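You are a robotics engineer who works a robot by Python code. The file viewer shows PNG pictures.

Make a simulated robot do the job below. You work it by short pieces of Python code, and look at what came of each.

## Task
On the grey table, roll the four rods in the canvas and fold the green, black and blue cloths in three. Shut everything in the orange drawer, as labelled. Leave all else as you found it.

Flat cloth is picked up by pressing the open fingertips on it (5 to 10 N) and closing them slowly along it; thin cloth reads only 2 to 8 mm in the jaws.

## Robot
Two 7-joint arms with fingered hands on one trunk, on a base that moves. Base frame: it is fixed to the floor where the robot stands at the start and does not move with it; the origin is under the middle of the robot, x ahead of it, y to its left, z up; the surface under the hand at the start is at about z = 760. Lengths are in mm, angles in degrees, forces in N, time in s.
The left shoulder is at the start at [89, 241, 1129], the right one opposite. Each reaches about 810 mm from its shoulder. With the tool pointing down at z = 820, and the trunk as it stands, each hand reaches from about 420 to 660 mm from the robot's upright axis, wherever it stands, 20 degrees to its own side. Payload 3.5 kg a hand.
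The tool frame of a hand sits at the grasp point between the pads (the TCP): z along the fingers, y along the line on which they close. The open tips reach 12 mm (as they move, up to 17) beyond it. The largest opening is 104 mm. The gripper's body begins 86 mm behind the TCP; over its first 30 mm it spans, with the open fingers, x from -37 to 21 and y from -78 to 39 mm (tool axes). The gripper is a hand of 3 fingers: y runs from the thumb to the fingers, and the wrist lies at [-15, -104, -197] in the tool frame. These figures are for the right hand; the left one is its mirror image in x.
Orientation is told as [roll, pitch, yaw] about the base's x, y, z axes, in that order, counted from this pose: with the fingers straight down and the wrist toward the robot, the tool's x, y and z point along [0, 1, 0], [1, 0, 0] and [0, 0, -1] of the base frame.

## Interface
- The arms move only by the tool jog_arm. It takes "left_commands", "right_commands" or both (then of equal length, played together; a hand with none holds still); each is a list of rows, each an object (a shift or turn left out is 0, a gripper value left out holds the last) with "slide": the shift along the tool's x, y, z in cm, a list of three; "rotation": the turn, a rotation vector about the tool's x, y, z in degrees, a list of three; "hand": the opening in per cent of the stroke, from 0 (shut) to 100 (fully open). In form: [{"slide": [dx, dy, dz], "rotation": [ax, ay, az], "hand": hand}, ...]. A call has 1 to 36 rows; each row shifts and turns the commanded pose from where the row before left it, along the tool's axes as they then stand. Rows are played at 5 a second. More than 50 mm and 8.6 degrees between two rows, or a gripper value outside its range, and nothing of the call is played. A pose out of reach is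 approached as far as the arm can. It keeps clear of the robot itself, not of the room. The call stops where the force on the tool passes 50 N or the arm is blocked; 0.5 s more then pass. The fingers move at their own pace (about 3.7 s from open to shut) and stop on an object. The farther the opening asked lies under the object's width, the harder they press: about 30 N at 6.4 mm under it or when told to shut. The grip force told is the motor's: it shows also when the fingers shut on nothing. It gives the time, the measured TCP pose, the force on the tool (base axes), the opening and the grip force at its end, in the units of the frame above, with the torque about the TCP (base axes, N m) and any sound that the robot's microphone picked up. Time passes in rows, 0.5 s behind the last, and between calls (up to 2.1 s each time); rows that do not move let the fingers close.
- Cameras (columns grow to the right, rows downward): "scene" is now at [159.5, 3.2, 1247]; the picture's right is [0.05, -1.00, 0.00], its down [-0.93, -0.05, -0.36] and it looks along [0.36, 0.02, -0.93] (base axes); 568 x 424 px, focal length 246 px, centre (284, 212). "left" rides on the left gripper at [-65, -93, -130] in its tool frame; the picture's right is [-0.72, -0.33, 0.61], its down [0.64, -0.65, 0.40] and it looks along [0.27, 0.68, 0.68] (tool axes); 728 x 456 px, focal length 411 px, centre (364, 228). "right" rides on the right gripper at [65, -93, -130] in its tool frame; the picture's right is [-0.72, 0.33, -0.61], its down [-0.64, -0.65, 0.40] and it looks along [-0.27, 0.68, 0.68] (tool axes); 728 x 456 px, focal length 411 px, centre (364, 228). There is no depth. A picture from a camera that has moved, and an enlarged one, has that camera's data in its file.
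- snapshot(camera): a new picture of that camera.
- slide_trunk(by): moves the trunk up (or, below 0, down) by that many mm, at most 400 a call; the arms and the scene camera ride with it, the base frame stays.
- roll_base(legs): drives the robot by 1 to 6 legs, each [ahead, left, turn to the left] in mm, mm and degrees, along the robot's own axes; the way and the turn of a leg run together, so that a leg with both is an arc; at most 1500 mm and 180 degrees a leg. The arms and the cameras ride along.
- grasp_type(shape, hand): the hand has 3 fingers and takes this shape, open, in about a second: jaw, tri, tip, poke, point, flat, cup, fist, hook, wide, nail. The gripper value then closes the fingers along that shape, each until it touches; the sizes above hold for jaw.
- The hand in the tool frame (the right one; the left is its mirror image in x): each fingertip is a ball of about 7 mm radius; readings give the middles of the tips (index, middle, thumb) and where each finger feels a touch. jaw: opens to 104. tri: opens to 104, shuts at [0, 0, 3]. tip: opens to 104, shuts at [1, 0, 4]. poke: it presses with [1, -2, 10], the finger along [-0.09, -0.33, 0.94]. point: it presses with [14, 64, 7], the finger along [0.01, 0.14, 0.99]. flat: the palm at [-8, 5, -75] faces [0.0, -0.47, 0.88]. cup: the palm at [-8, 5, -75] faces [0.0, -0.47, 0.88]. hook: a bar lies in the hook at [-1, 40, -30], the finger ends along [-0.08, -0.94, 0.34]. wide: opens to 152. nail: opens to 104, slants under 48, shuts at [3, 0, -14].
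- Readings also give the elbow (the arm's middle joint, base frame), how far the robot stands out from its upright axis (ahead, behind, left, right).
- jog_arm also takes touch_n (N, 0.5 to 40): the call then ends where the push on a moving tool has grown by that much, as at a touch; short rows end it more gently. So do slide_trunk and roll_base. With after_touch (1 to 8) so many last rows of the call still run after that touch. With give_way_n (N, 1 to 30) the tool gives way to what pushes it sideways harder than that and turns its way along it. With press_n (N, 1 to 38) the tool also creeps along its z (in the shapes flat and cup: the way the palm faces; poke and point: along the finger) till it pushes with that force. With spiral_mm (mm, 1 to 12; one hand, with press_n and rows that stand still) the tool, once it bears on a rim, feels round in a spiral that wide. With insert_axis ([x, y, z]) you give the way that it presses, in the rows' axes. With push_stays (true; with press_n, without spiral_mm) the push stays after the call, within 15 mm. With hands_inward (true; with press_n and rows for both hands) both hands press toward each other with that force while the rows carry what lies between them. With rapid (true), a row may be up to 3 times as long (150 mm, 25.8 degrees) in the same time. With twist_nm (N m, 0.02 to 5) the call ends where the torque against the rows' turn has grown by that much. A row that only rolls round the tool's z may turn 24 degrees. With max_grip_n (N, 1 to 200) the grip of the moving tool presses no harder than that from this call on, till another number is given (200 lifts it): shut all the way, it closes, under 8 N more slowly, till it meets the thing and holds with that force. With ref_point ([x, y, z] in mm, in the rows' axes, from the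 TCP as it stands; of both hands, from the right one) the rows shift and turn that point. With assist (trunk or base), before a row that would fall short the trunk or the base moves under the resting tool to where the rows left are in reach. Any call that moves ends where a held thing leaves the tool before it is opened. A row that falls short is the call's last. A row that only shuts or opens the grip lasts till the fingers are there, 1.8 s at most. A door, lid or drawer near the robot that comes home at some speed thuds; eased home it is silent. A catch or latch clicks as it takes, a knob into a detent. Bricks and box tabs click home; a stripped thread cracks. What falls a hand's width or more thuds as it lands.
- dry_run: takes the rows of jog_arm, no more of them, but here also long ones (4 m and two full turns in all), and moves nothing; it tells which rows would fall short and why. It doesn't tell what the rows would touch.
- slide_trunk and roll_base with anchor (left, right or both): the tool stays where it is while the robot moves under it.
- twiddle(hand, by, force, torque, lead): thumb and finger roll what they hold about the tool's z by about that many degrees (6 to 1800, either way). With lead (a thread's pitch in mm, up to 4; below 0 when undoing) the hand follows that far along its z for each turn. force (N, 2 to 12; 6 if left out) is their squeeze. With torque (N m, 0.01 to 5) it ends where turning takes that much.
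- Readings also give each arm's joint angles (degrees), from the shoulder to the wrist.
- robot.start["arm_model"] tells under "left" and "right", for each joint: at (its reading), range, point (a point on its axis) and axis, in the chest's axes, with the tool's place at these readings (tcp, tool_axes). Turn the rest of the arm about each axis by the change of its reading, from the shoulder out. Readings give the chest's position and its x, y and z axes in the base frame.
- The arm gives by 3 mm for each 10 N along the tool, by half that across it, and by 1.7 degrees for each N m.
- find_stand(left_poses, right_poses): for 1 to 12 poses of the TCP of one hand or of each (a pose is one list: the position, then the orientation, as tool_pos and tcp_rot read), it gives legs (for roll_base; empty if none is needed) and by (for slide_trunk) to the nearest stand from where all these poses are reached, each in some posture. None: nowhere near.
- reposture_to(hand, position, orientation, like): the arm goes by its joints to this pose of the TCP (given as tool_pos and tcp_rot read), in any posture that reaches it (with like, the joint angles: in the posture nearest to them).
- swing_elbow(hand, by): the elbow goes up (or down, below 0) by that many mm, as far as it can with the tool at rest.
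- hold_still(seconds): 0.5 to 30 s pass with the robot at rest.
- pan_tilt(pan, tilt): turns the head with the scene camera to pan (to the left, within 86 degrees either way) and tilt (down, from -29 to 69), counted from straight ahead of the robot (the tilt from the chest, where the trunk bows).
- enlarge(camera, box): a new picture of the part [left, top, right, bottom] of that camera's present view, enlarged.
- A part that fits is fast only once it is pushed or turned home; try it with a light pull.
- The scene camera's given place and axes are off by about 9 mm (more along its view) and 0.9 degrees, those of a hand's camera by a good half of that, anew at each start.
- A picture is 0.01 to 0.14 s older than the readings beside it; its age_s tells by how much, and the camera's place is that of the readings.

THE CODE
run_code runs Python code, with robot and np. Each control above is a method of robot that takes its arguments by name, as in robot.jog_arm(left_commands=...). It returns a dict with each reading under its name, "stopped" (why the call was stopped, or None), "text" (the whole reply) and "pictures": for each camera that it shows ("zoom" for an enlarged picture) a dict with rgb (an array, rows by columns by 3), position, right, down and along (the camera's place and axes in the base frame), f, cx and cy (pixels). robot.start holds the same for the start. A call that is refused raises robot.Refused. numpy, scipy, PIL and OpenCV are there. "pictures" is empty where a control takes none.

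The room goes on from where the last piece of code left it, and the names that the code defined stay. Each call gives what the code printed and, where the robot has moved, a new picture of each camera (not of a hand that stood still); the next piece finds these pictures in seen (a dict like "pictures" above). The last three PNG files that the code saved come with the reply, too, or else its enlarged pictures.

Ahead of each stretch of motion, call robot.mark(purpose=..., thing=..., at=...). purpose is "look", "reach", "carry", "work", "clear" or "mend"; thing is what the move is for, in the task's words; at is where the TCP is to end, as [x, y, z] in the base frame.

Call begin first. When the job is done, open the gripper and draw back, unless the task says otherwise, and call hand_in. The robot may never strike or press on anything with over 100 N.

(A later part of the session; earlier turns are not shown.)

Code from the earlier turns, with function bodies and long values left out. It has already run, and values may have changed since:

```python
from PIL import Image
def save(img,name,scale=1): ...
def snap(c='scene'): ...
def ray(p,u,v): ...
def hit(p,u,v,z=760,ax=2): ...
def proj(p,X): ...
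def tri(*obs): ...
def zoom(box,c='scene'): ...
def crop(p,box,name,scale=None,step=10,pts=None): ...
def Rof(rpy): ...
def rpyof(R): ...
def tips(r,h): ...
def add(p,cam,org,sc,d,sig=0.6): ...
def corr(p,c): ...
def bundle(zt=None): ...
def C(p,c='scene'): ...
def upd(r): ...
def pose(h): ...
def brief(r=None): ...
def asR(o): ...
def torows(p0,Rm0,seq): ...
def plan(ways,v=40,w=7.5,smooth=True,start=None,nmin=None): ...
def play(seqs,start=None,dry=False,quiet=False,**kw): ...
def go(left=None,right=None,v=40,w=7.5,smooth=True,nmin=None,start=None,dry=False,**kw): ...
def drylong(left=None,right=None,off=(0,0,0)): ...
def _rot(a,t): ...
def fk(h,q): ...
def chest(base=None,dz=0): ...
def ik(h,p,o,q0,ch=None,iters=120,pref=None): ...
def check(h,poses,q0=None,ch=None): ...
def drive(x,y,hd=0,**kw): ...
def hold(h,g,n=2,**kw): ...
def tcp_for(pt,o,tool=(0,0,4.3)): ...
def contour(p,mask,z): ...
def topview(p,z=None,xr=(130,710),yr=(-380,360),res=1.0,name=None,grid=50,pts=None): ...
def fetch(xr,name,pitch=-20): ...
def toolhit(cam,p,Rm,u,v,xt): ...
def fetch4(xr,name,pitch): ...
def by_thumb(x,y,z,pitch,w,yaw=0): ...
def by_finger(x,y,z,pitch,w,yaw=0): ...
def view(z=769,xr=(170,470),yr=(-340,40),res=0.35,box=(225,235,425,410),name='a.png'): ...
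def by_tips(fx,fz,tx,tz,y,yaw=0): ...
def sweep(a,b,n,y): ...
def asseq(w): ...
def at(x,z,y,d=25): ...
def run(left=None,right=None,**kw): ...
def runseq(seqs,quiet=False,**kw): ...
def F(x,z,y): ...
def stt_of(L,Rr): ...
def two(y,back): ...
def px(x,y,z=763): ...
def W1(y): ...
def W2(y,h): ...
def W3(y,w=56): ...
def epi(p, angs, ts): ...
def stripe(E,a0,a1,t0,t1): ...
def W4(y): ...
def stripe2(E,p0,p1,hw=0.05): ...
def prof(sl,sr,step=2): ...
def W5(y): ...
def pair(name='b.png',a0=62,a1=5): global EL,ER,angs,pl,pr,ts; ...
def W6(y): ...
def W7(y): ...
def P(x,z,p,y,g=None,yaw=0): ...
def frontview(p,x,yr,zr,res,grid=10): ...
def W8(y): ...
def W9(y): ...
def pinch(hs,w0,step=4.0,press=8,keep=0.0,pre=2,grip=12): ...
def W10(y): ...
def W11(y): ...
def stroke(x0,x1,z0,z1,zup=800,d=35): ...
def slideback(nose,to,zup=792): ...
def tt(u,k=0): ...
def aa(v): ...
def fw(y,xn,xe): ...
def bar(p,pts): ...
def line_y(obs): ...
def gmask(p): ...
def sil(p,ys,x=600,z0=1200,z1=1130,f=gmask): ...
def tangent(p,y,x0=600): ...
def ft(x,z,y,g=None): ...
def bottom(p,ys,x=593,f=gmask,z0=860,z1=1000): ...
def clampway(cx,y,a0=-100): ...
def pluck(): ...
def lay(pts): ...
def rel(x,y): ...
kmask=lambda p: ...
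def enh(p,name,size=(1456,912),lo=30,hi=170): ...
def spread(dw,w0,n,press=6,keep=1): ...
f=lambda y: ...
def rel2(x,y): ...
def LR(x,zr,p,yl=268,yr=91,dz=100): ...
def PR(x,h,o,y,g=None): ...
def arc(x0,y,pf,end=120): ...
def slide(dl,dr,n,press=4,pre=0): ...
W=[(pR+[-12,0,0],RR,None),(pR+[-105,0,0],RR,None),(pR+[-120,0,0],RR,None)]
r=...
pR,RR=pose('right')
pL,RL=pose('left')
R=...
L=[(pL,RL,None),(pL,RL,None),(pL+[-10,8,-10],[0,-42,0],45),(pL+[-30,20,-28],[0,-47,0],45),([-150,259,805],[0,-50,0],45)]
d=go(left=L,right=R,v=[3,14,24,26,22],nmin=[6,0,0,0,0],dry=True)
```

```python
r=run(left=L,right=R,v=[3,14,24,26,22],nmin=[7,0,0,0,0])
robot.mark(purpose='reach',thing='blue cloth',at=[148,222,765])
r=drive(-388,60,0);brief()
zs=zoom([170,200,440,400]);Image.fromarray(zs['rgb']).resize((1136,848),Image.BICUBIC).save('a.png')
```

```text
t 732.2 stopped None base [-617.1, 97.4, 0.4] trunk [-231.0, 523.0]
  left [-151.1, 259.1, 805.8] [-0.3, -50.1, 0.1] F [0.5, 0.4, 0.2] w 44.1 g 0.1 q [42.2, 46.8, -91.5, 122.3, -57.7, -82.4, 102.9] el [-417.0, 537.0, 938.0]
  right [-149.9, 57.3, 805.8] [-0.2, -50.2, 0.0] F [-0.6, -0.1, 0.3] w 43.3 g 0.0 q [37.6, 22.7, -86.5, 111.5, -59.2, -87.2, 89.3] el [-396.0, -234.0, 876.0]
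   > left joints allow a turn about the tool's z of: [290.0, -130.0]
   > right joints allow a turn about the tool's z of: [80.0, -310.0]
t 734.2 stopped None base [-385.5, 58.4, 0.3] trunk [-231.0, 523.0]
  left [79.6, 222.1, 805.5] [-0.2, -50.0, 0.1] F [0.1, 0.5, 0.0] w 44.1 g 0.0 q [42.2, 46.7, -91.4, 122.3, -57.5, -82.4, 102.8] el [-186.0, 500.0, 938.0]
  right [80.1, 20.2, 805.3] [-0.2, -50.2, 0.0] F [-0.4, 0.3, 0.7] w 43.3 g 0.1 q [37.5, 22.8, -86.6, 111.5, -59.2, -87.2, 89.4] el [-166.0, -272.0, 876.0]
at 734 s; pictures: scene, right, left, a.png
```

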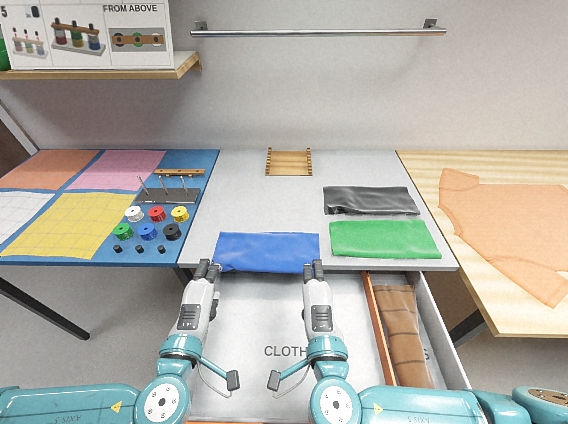

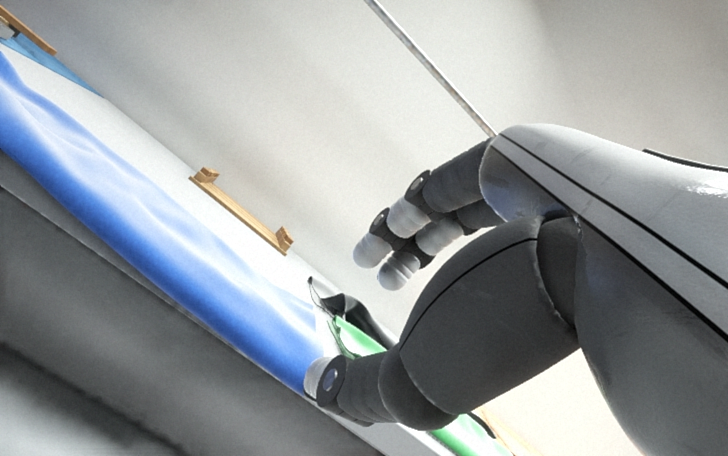

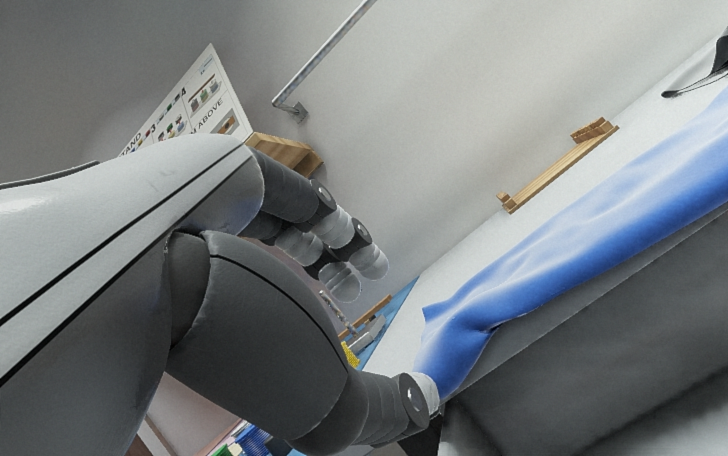

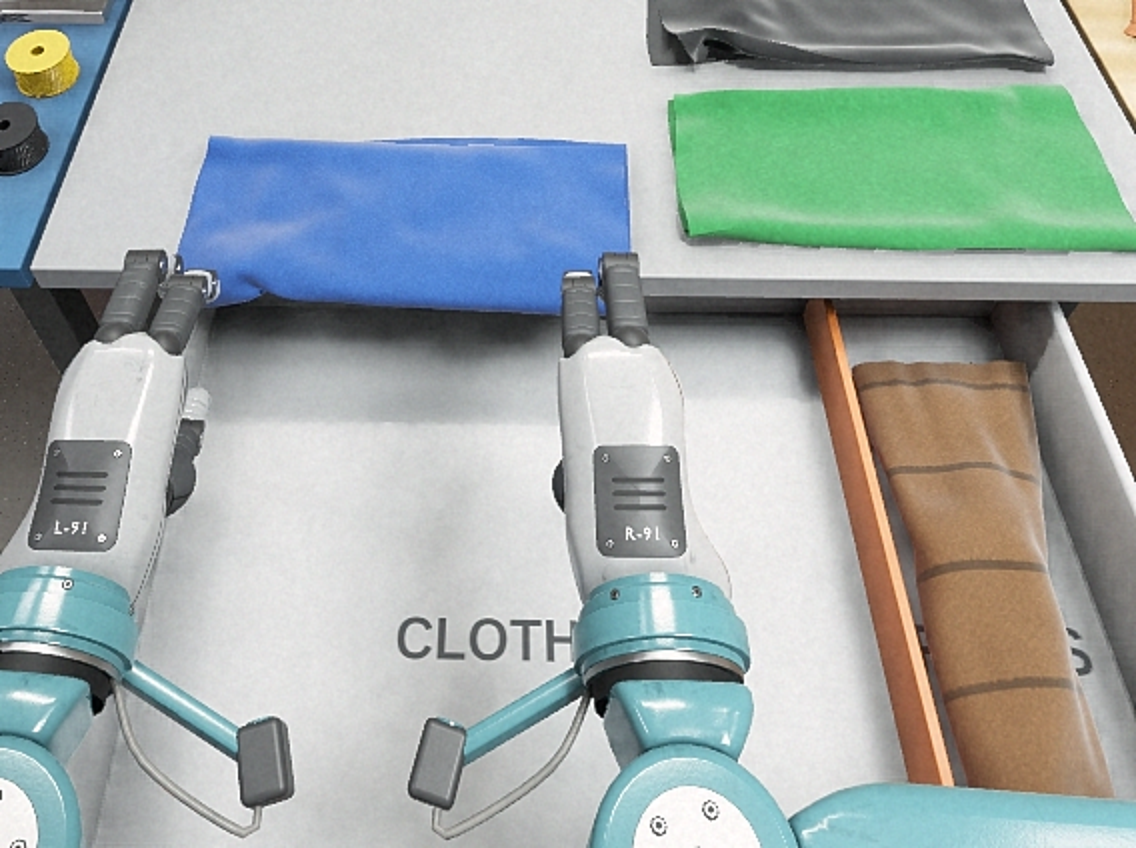

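```python
ps=C(zs);pr=C(snap('right'),'right');pl=C(snap('left'),'left')
crop(pr,(120,220,400,440),'a.png',scale=4,step=20,pts=[proj(pr,[152,y,z]) for y in (20,60,100) for z in (759.2,740)])
crop(pl,(390,240,640,440),'b.png',scale=4,step=20,pts=[proj(pl,[152,y,z]) for y in (250,220,180) for z in (759.2,740)])
print(pr['position'],pl['position'],ps['position'])
for u,v in((555,313),(480,311),(350,304),(225,304)): print([np.round(hit(ps,u/2,v/2,z)) for z in (745,755,765)])
```

```text
a.png (120, 220, 400, 440) scale 4
b.png (390, 240, 640, 440) scale 4
[-77.4  86.1 817.6] [-75.4 159.4 825.1] [-185.7   67.1 1283.2]
[array([138.,  33., 745.]), array([132.,  34., 755.]), array([126.,  34., 765.])]
[array([139.,  77., 745.]), array([133.,  77., 755.]), array([127.,  77., 765.])]
[array([143., 154., 745.]), array([137., 153., 755.]), array([131., 151., 765.])]
[array([142., 229., 745.]), array([136., 226., 755.]), array([130., 223., 765.])]
at 734 s; pictures: a.png, b.png
```

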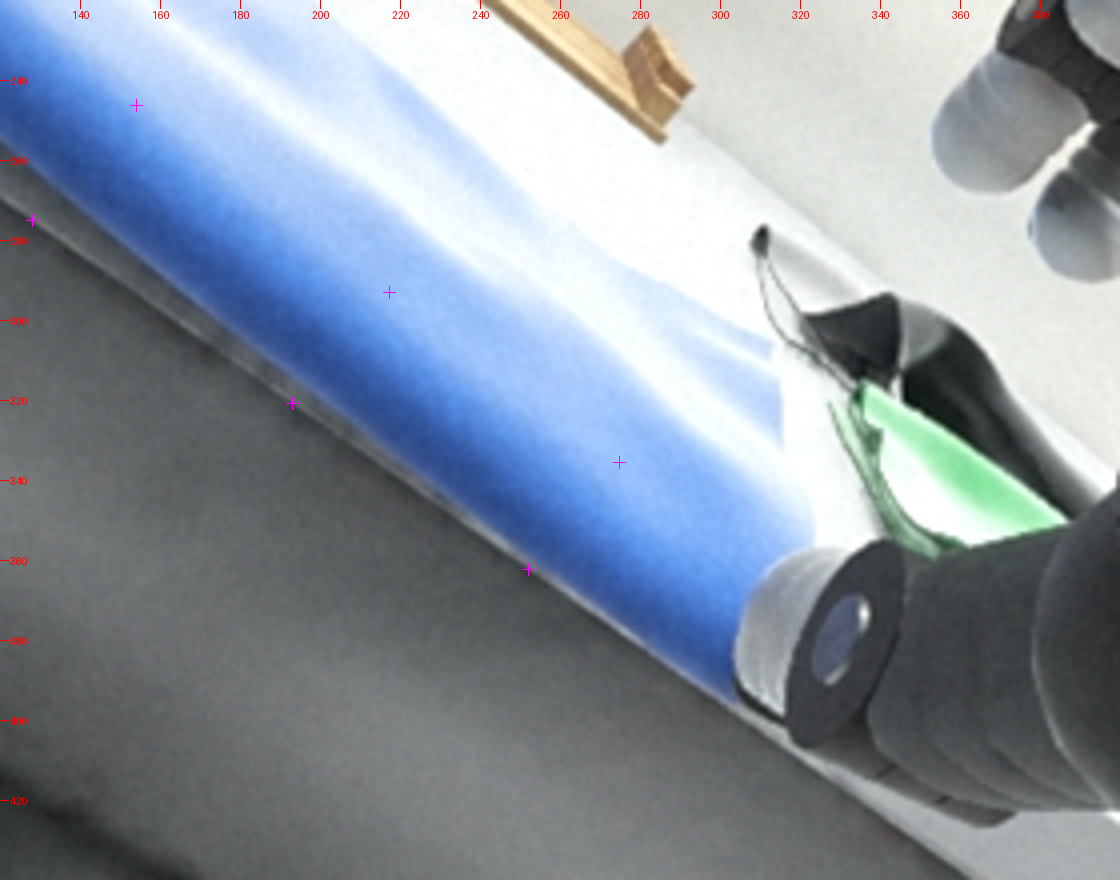

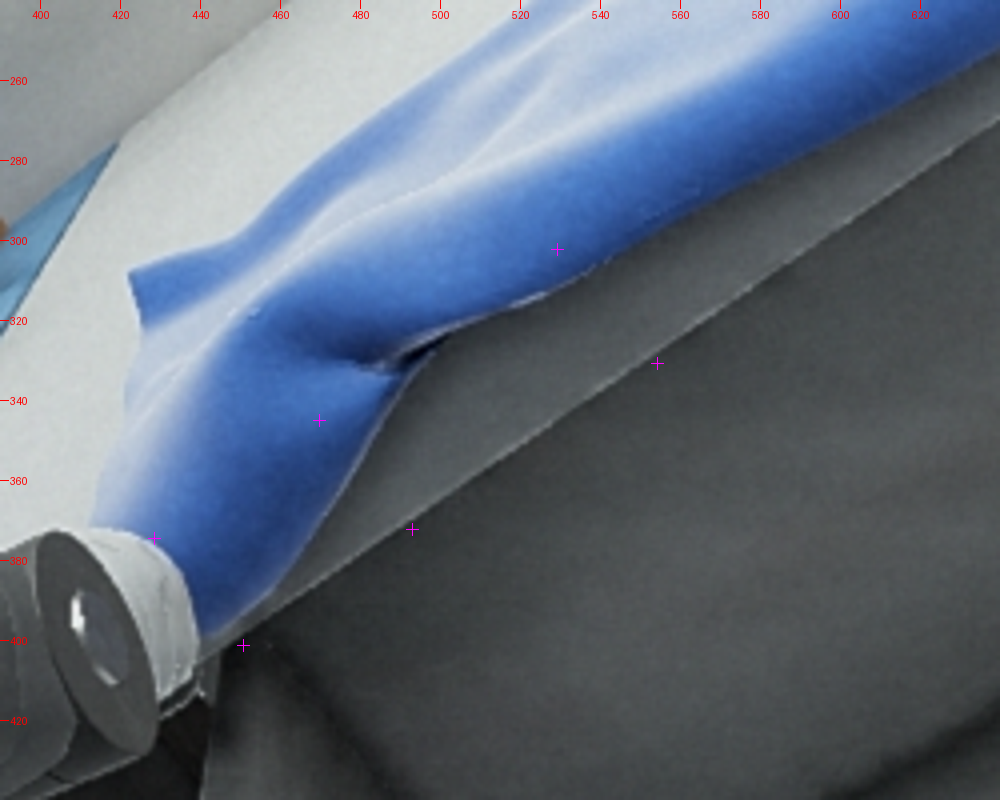

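```python
TH=55
def JT(tx,tz,w,y,th=None):
    th=TH if th is None else th
    return by_thumb(tx,y,tz,-th,w)
def JF(fx,fz,w,y,th=None):
    th=TH if th is None else th
    return by_finger(fx,y,fz,-th,w)
def both(f,ws,yl,yr): return [f(*a,yl) for a in ws],[f(*a,yr) for a in ws]
L,R=both(JT,[(105,735,50),(122,731,50),(139.5,732.5,45)],226,20)
d=go(left=L,right=R,v=[16,8,7],dry=True)
if 'every row is in reach' in d['text']:
    r=go(left=L,right=R,v=[16,8,7],touch_n=8)
    print(tips(r,'left'),tips(r,'right'))
    a=zoom([280,200,560,440],'left');enh(a,'a.png',size=(1092,684),lo=0,hi=220)
    b=zoom([170,200,450,440],'right');enh(b,'b.png',size=(1092,684),lo=0,hi=250)
```

```text
9 rows: every row is in reach
left fingertips at the last pose, as now bent (base frame): [[174.0, 220.0, 781.0], [175.0, 237.0, 782.0], [140.0, 227.0, 733.0]]
right fingertips at the last pose, as now bent (base frame): [[175.0, 26.0, 781.0], [175.0, 9.0, 781.0], [139.0, 20.0, 733.0]]
t 738.4 stopped None base [-391.0, 53.0, 0.4] trunk [-231.0, 523.0]
  left [154.5, 225.8, 759.7] [-0.1, -54.9, 0.1] F [-0.1, 0.4, -0.1] w 44.6 g 0.1 q [45.0, 38.8, -89.9, 98.7, -61.7, -74.0, 116.3] el [-161.0, 466.0, 924.0]
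  right [154.7, 19.8, 759.2] [-0.1, -54.8, 0.1] F [-0.4, -0.4, -0.5] w 44.8 g 0.0 q [41.6, 18.1, -85.6, 88.5, -62.1, -77.3, 105.2] el [-144.0, -248.0, 880.0]
   > left joints allow a turn about the tool's z of: [120.0, -150.0]
   > right joints allow a turn about the tool's z of: [90.0, -140.0]
[[174.1 219.8 780.8]
 [174.8 237.  781.7]
 [139.7 225.2 733.3]] [[175.4  25.1 781.1]
 [175.    9.6 781.4]
 [140.5  19.8 733.1]]
at 738 s; pictures: scene, right, left, a.png, b.png
```

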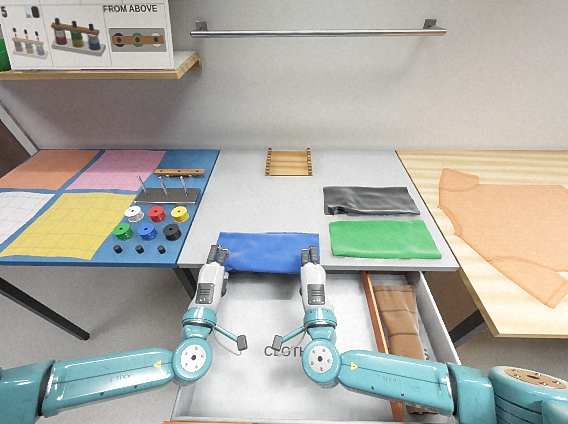

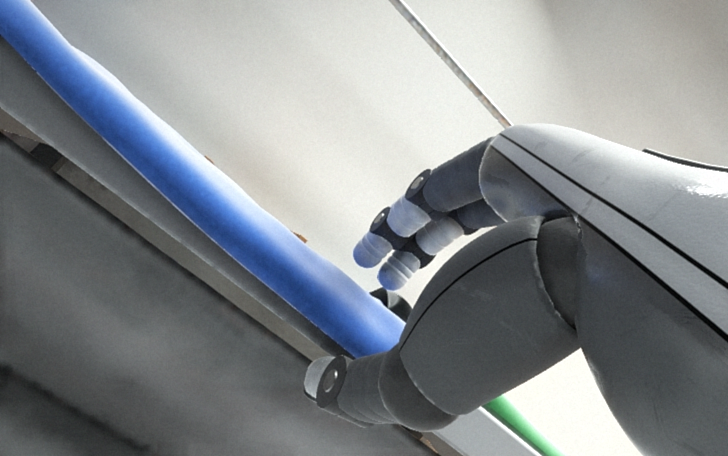

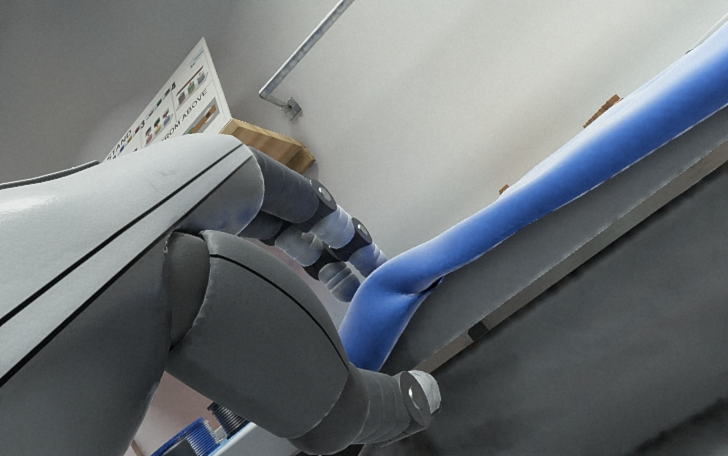

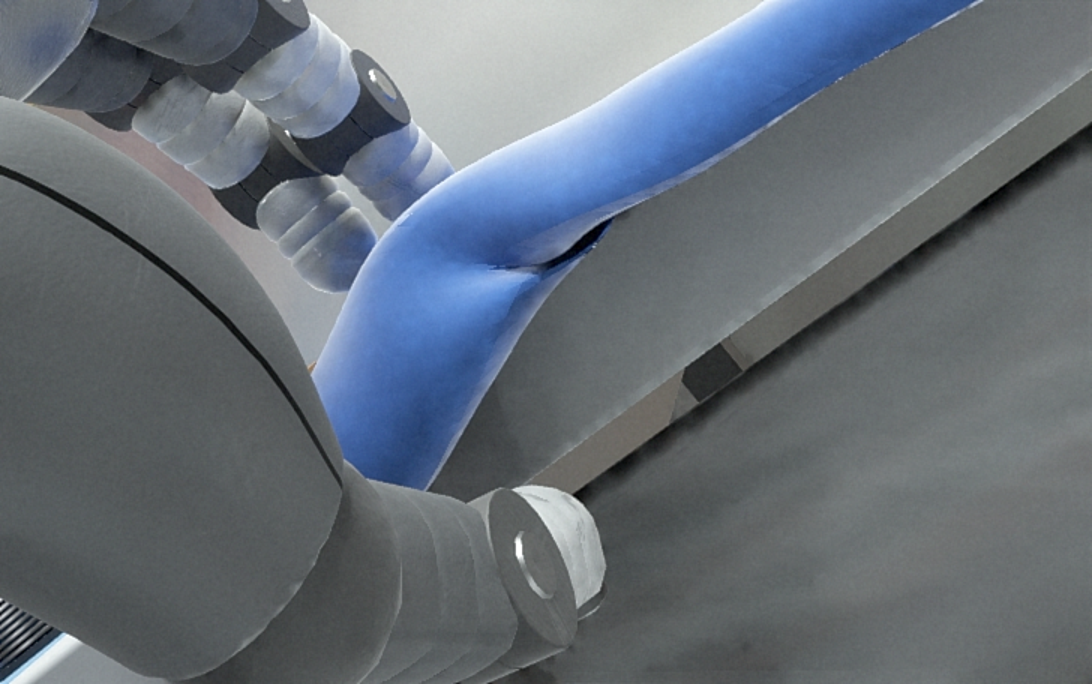

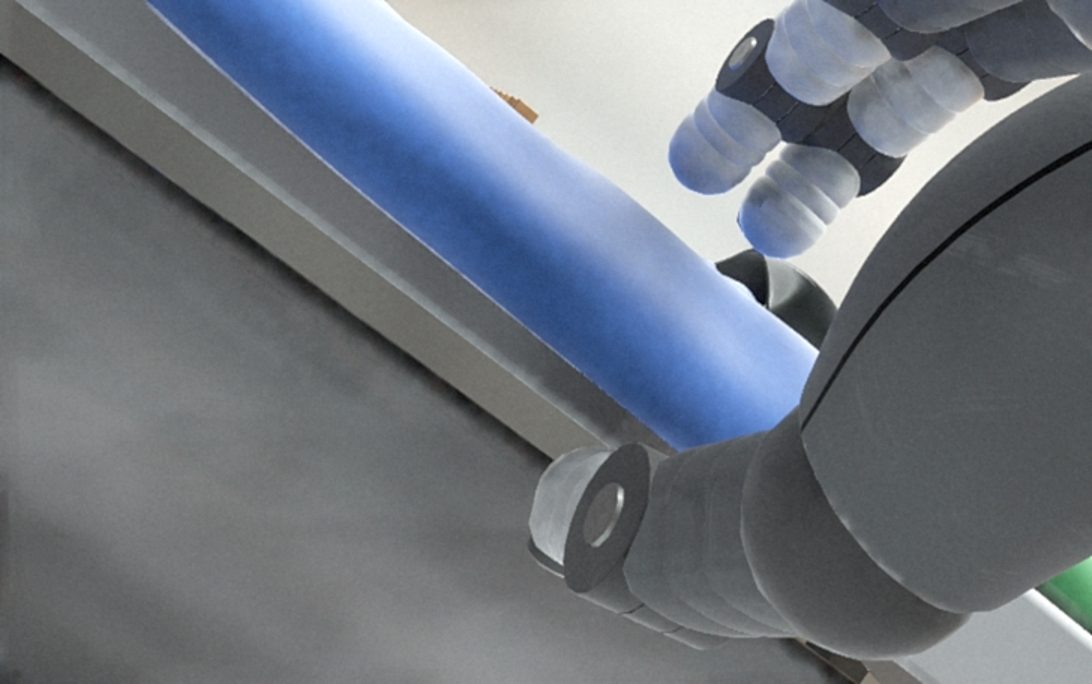

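```python
robot.mark(purpose='work',thing='blue cloth (grip the near fold)',at=[144,226,768])
ws=[(171,775.5,38),(167,771,33),(163.5,770.5,27),(160,770.5,21),(157,770.5,15),(154.5,770.8,10),(152.5,771.5,5),(151.5,772,0)]
L,R=both(JF,ws,226,20)
r=go(left=L+[L[-1]],right=R+[R[-1]],v=30,nmin=[1]*8+[3],smooth=False,max_grip_n=12)
print(tips(r,'left'),tips(r,'right'))
a=zoom([280,200,560,440],'left');enh(a,'a.png',size=(1092,684),lo=0,hi=220)
b=zoom([170,200,450,440],'right');enh(b,'b.png',size=(1092,684),lo=0,hi=250)
```

```text
t 741.1 stopped None base [-391.0, 53.0, 0.4] trunk [-231.0, 523.0]
  left [144.8, 226.0, 769.7] [-0.2, -55.1, 0.1] F [0.2, -0.7, 2.8] w 0.0 g 11.7 q [44.2, 40.3, -89.5, 102.3, -61.9, -74.9, 114.4] el [-166.0, 473.0, 926.0]
  right [143.8, 20.0, 769.5] [0.0, -55.4, 0.0] F [0.0, 0.0, 1.9] w 0.0 g 11.6 q [40.7, 19.1, -85.5, 92.0, -62.9, -78.7, 103.1] el [-149.0, -253.0, 879.0]
   > left_mean force: [0.27, -0.27, 2.06]
   > right_mean force: [0.07, -0.27, 0.43]
   > left joints allow a turn about the tool's z of: [120.0, -150.0]
   > right joints allow a turn about the tool's z of: [90.0, -310.0]
[[151.7 221.9 771.7]
 [150.7 236.7 771. ]
 [142.2 226.6 758.2]] [[150.2  26.3 771.3]
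 [149.2   9.8 768.7]
 [141.3  20.5 758.5]]
at 741 s; pictures: scene, right, left, a.png, b.png
```

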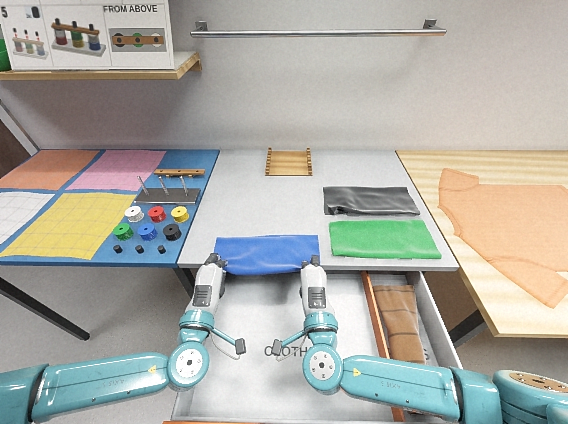

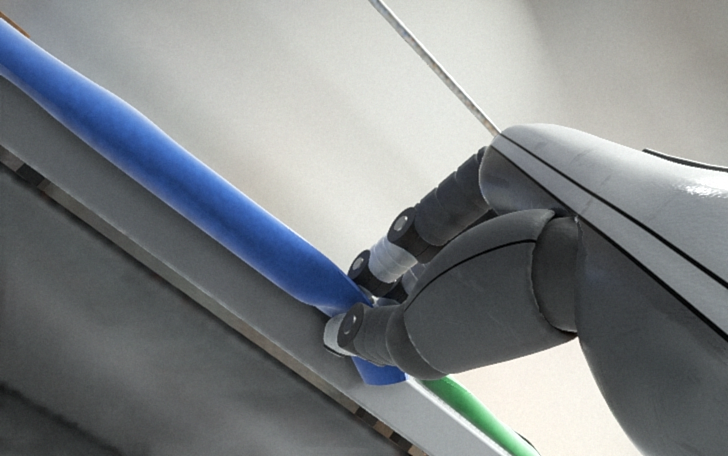

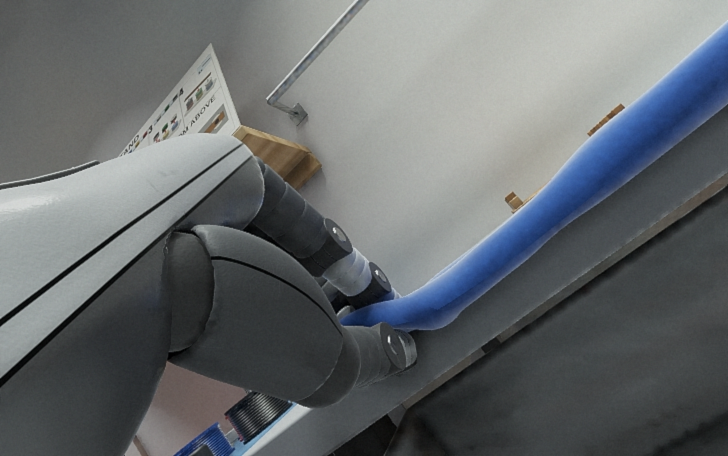

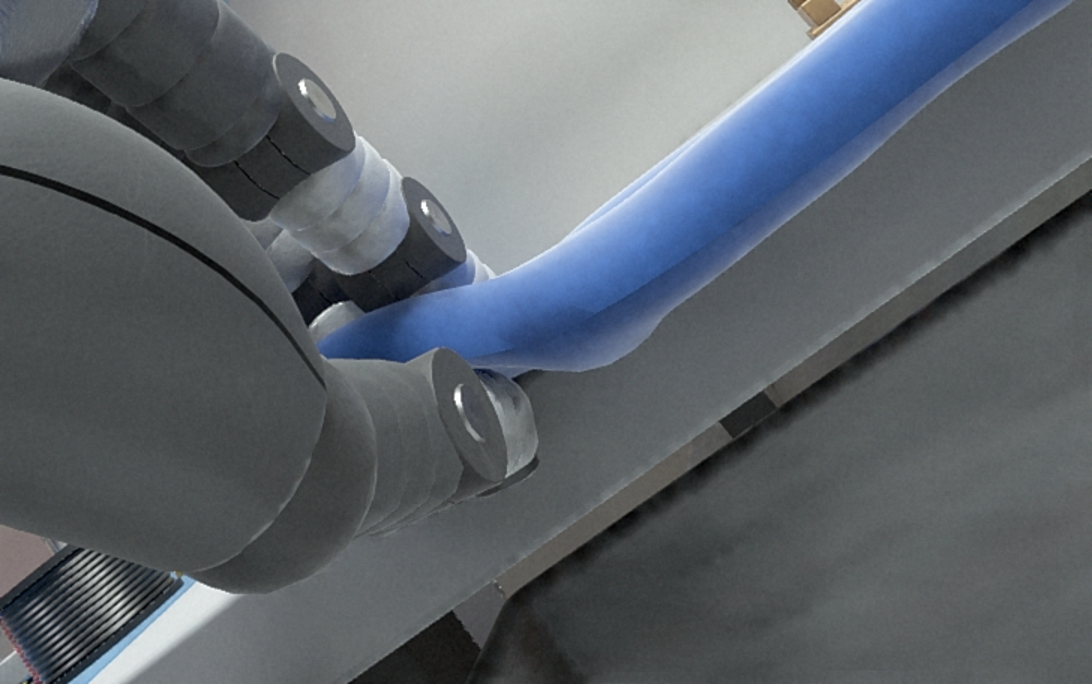

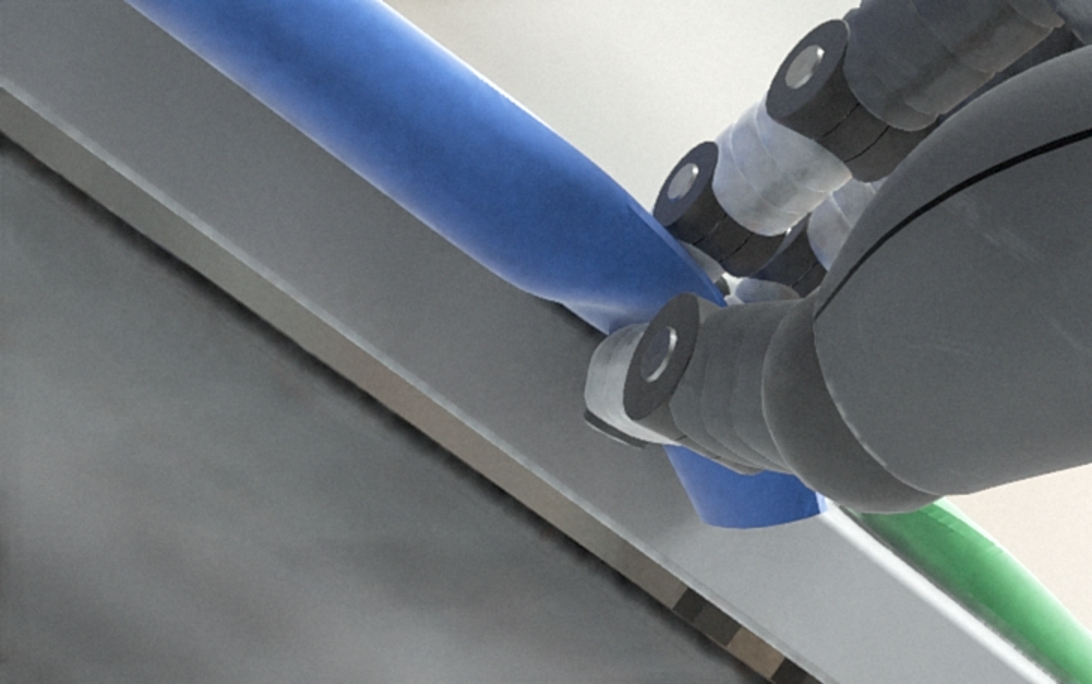

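```python
robot.mark(purpose='carry',thing='blue cloth',at=[20,128,668])
yL,yR=226,20
def PP(ws,yl=None,yr=None):
    return [P(x,z,p,yL if yl is None else yl) for x,z,p in ws],[P(x,z,p,yR if yr is None else yr) for x,z,p in ws]
L,R=PP([(141,774,-54),(128,795,-46),(112,825,-34)])
r=go(left=L,right=R,v=[5,10,12])
zs=zoom([190,210,360,320]);Image.fromarray(zs['rgb']).resize((1136,848),Image.BICUBIC).save('a.png')
```

```text
t 743.3 stopped None base [-391.0, 53.0, 0.4] trunk [-231.0, 523.0]
  left [109.5, 226.1, 826.0] [0.0, -34.0, 0.0] F [0.0, -1.1, -0.4] w 0.0 g 12.0 q [52.0, 49.1, -83.8, 129.6, -25.5, -79.0, 90.3] el [-157.0, 509.0, 970.0]
  right [110.7, 19.7, 826.7] [0.0, -33.6, -0.1] F [0.5, 0.1, -0.5] w 0.0 g 12.1 q [43.8, 21.9, -75.7, 118.5, -31.6, -88.6, 75.8] el [-133.0, -268.0, 893.0]
   > left joints allow a turn about the tool's z of: [100.0, -100.0]
   > right joints allow a turn about the tool's z of: [70.0, -120.0]
at 743 s; pictures: scene, right, left, a.png
```

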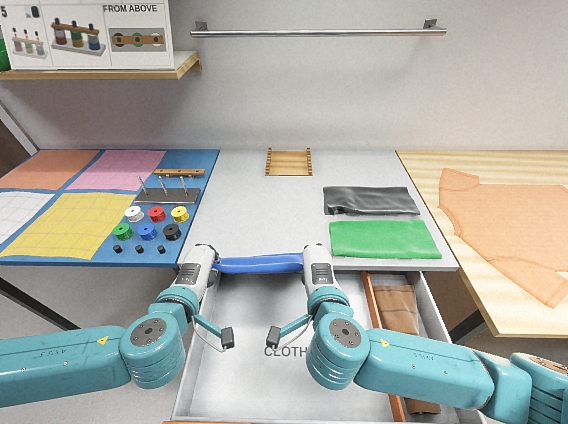

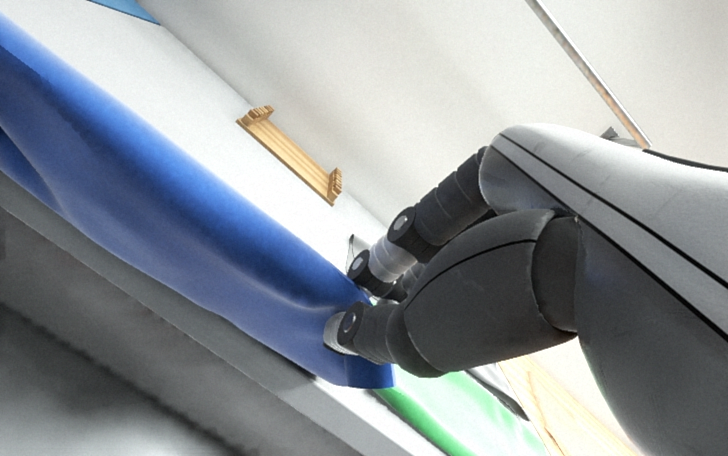

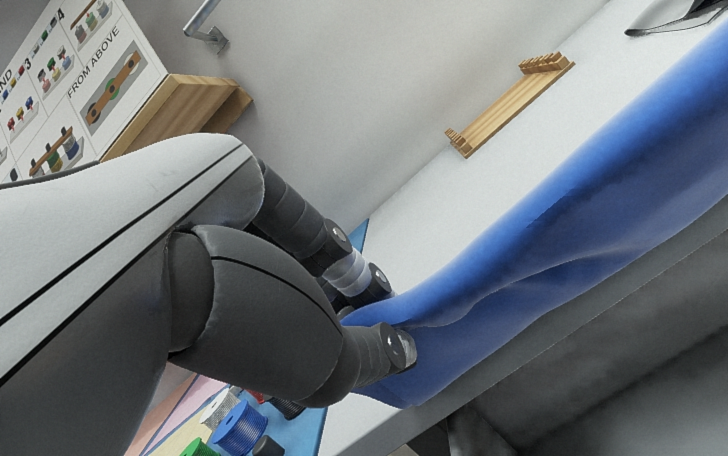

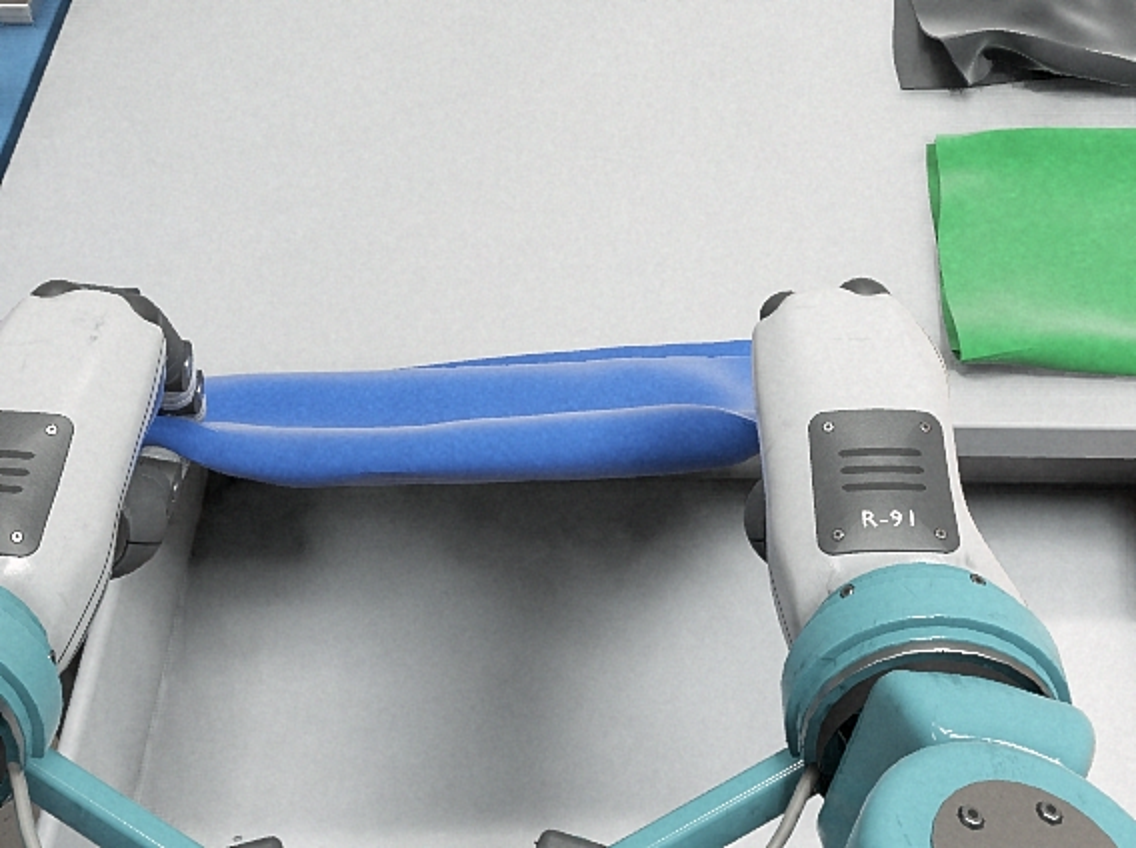

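```python
ZF=650.0
L=[P(92,852,-26,226),P(78,852,-24,212),P(88,812,-24,160),P(104,772,-24,136)]
R=[P(92,852,-26,20),P(78,852,-24,6),P(88,812,-24,-46),P(104,772,-24,-70)]
yL,yR=136,-70
L2,R2=PP([(104,757,-24),(85,738,-22),(50,702,-19),(20,675,-16),(5,665,-15)])
d=go(left=L+L2,right=R+R2,v=[11,10,14,11,20,20,20,20,20],dry=True)
if 'every row is in reach' in d['text']:
    r=go(left=L,right=R,v=[11,10,14,11])
    zs=zoom([210,230,380,380]);Image.fromarray(zs['rgb']).resize((1136,848),Image.BICUBIC).save('a.png')
```

```text
22 rows: every row is in reach
left fingertips at the last pose, as now bent (base frame): [[9.0, 133.0, 665.0], [9.0, 148.0, 665.0], [-5.0, 138.0, 661.0]]
right fingertips at the last pose, as now bent (base frame): [[9.0, -63.0, 665.0], [8.0, -81.0, 663.0], [-4.0, -68.0, 661.0]]
t 746.8 stopped None base [-391.0, 53.0, 0.4] trunk [-231.0, 523.0]
  left [103.1, 136.1, 774.4] [0.0, -24.2, -0.1] F [0.7, -0.6, 0.5] w 0.0 g 11.7 q [52.9, 30.2, -85.8, 117.5, -17.0, -85.8, 87.0] el [-117.0, 427.0, 930.0]
  right [103.1, -69.5, 774.0] [0.1, -24.2, 0.1] F [-0.3, 0.1, -0.6] w 0.0 g 11.9 q [38.1, 38.3, -69.1, 122.5, -20.5, -77.4, 77.7] el [-171.0, -347.0, 912.0]
   > left joints allow a turn about the tool's z of: [100.0, -80.0]
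   > right joints allow a turn about the tool's z of: [90.0, -100.0]
at 747 s; pictures: scene, right, left, a.png
```

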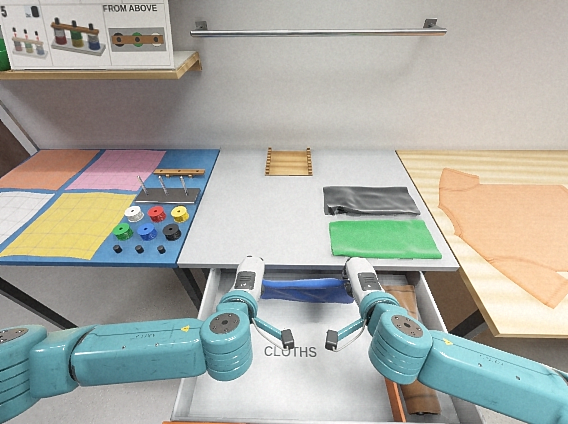

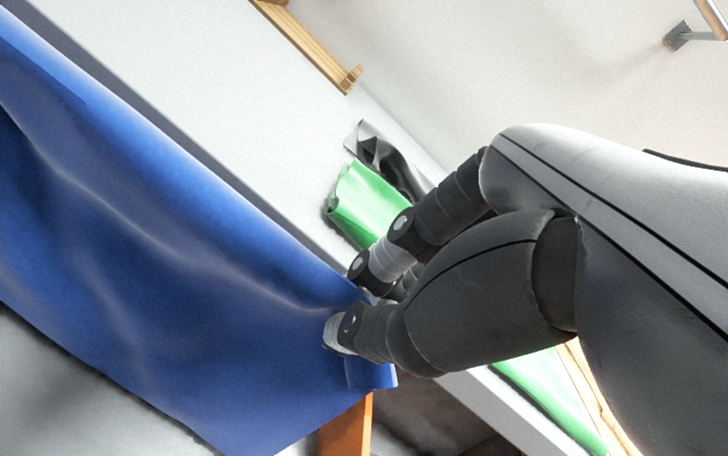

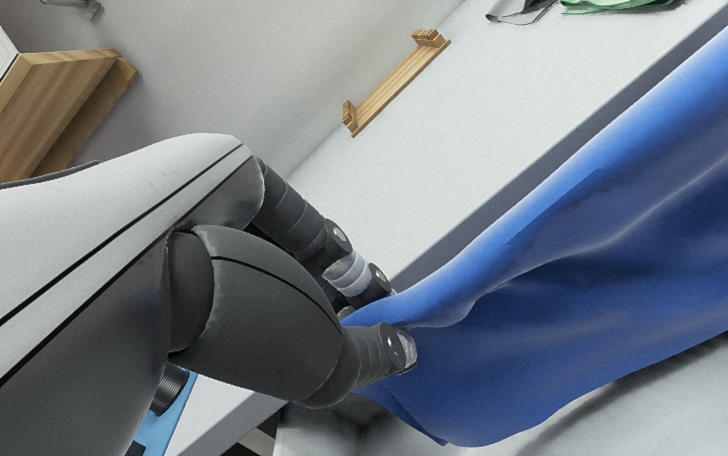

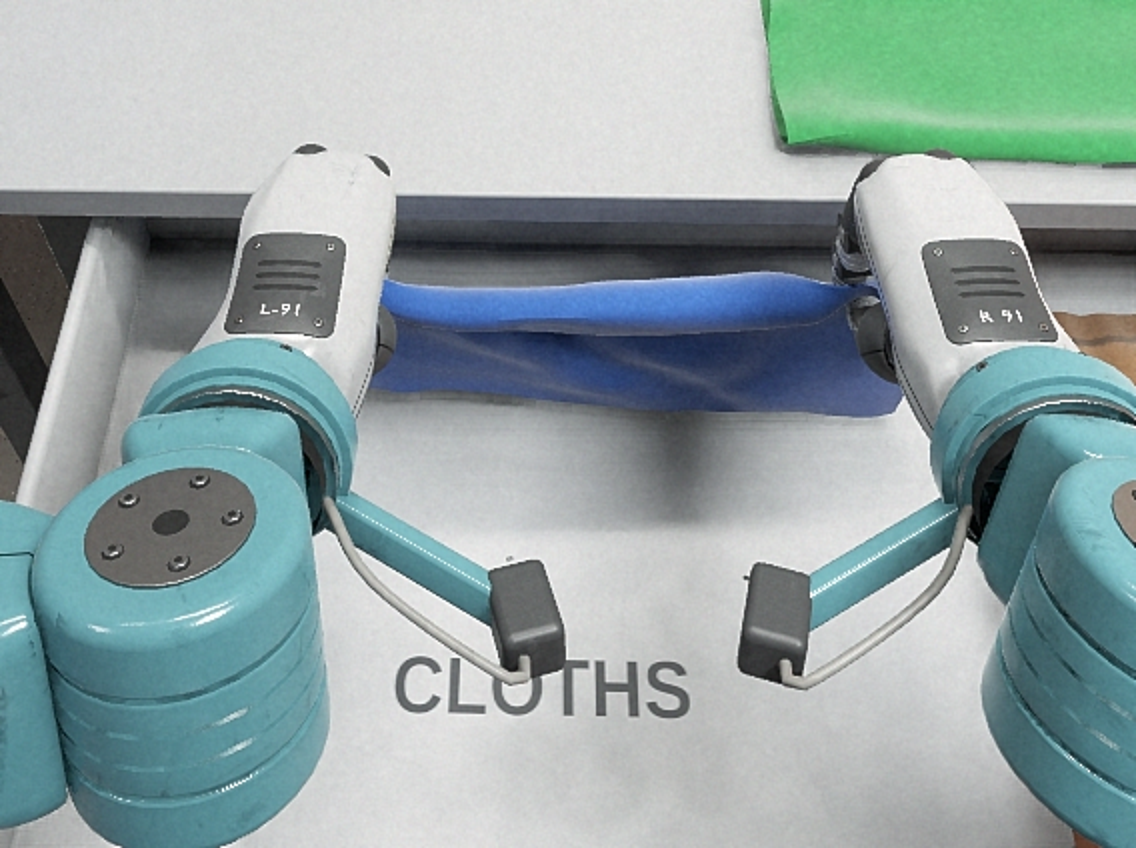

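```python
L,R=PP([(101,760,-24),(78,744,-22),(48,707,-19),(20,679,-16)])
r=go(left=L,right=R,v=[7,11,13,12])
L,R=PP([(5,667,-15)])
r=go(left=L,right=R,v=5,touch_n=6)
print(tips(r,'left'),tips(r,'right'))
zs=zoom([210,260,380,424]);Image.fromarray(zs['rgb']).resize((1136,848),Image.BICUBIC).save('a.png')
```

```text
t 749.7 stopped None base [-391.0, 53.0, 0.4] trunk [-231.0, 523.0]
  left [18.4, 135.6, 682.5] [0.0, -16.1, 0.2] F [0.1, -1.2, 0.8] w 0.0 g 12.2 q [41.7, 29.6, -91.5, 113.8, -23.1, -84.9, 93.4] el [-162.0, 424.0, 896.0]
  right [19.1, -70.3, 682.5] [0.0, -16.0, 0.0] F [1.2, -0.2, 0.4] w 0.0 g 11.8 q [27.9, 38.8, -75.7, 118.6, -27.5, -75.6, 85.5] el [-215.0, -349.0, 894.0]
   > left joints allow a turn about the tool's z of: [110.0, -80.0]
   > right joints allow a turn about the tool's z of: [90.0, -100.0]
t 751.0 stopped None base [-391.0, 53.0, 0.4] trunk [-231.0, 523.0]
  left [4.6, 135.8, 670.2] [0.2, -14.8, 0.1] F [-0.6, -0.4, 1.1] w 0.0 g 12.4 q [41.0, 29.5, -93.2, 113.2, -23.5, -85.2, 94.7] el [-166.0, 423.0, 892.0]
  right [4.4, -69.9, 670.1] [0.0, -15.1, 0.0] F [0.0, 0.5, 1.0] w 0.0 g 12.1 q [26.0, 38.7, -76.4, 118.0, -29.1, -75.3, 86.6] el [-224.0, -348.0, 890.0]
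   > left joints allow a turn about the tool's z of: [110.0, -80.0]
   > right joints allow a turn about the tool's z of: [90.0, -100.0]
[[  9.4 131.6 666.9]
 [ 10.  146.5 667.4]
 [ -4.8 136.4 663.2]] [[  8.2 -63.5 666.8]
 [  6.7 -81.7 666.5]
 [ -4.8 -69.  663.4]]
at 751 s; pictures: scene, right, left, a.png
```

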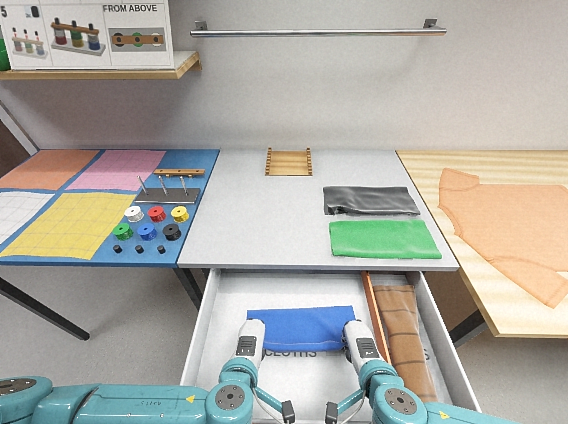

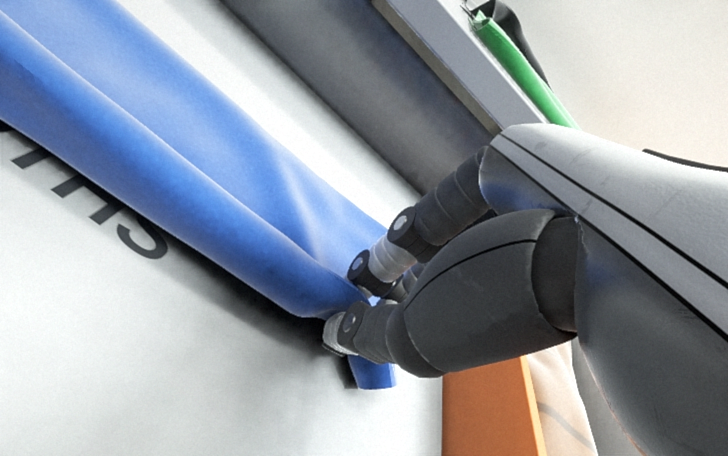

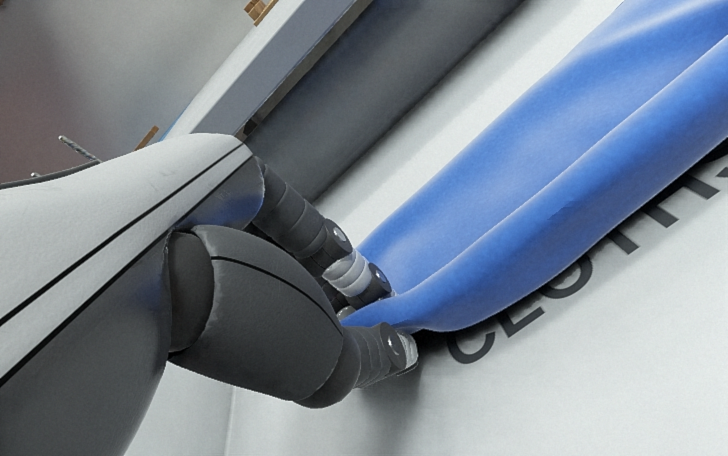

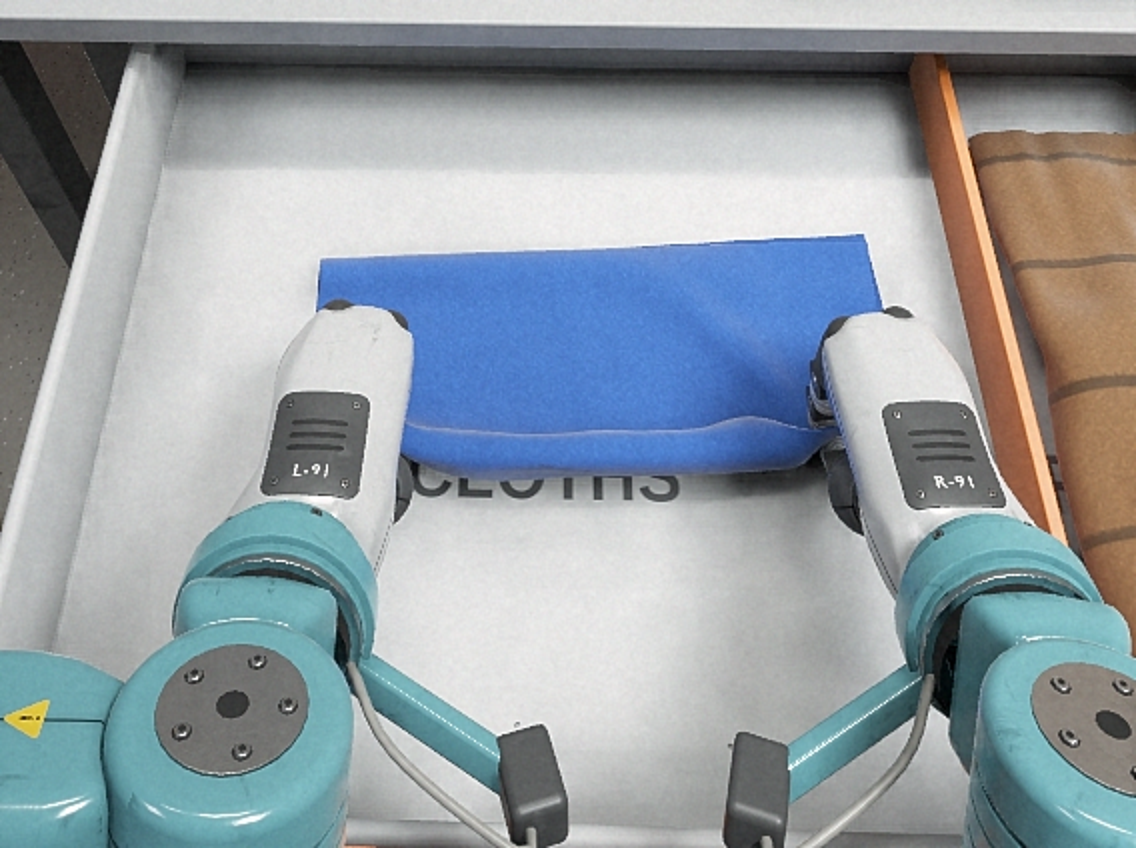

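```python
robot.mark(purpose='clear',thing='blue cloth',at=[40,100,830])
def relD(x,z,y): return [JF(x,z+0.5,12,y,12),JF(x-1,z+0.5,24,y,8),JF(x-10,z+1,26,y,8),JF(x-14,z+16,26,y,8)]
L=relD(9,667,136)+[P(20,760,-8,120,26),P(45,835,-6,110,26)]
R=relD(8,667,-70)+[P(20,760,-8,-80,26),P(45,835,-6,-90,26)]
r=run(left=L,right=R,v=[3,3,5,10,26,26],nmin=[2,2,0,0,0,0])
zs=zoom([220,280,380,400]);topview(C(zs),z=655,xr=(-60,160),yr=(-160,220),res=0.33,name='a.png',grid=20)
```

```text
t 754.7 stopped None base [-391.0, 53.0, 0.4] trunk [-231.0, 523.0]
  left [44.7, 110.2, 838.3] [-0.1, -5.9, -0.3] F [-0.1, 0.2, -0.5] w 27.6 g 0.0 q [57.7, 23.2, -74.2, 129.2, 10.5, -106.9, 77.9] el [-87.0, 394.0, 941.0]
  right [44.2, -89.6, 838.2] [0.1, -5.9, 0.1] F [-1.1, -0.2, -0.1] w 26.2 g 0.1 q [44.4, 41.5, -58.3, 139.6, 11.8, -98.5, 68.4] el [-150.0, -363.0, 939.0]
   > left joints allow a turn about the tool's z of: [260.0, -10.0]
   > right joints allow a turn about the tool's z of: [20.0, -260.0]
at 755 s; pictures: scene, right, left, a.png
```

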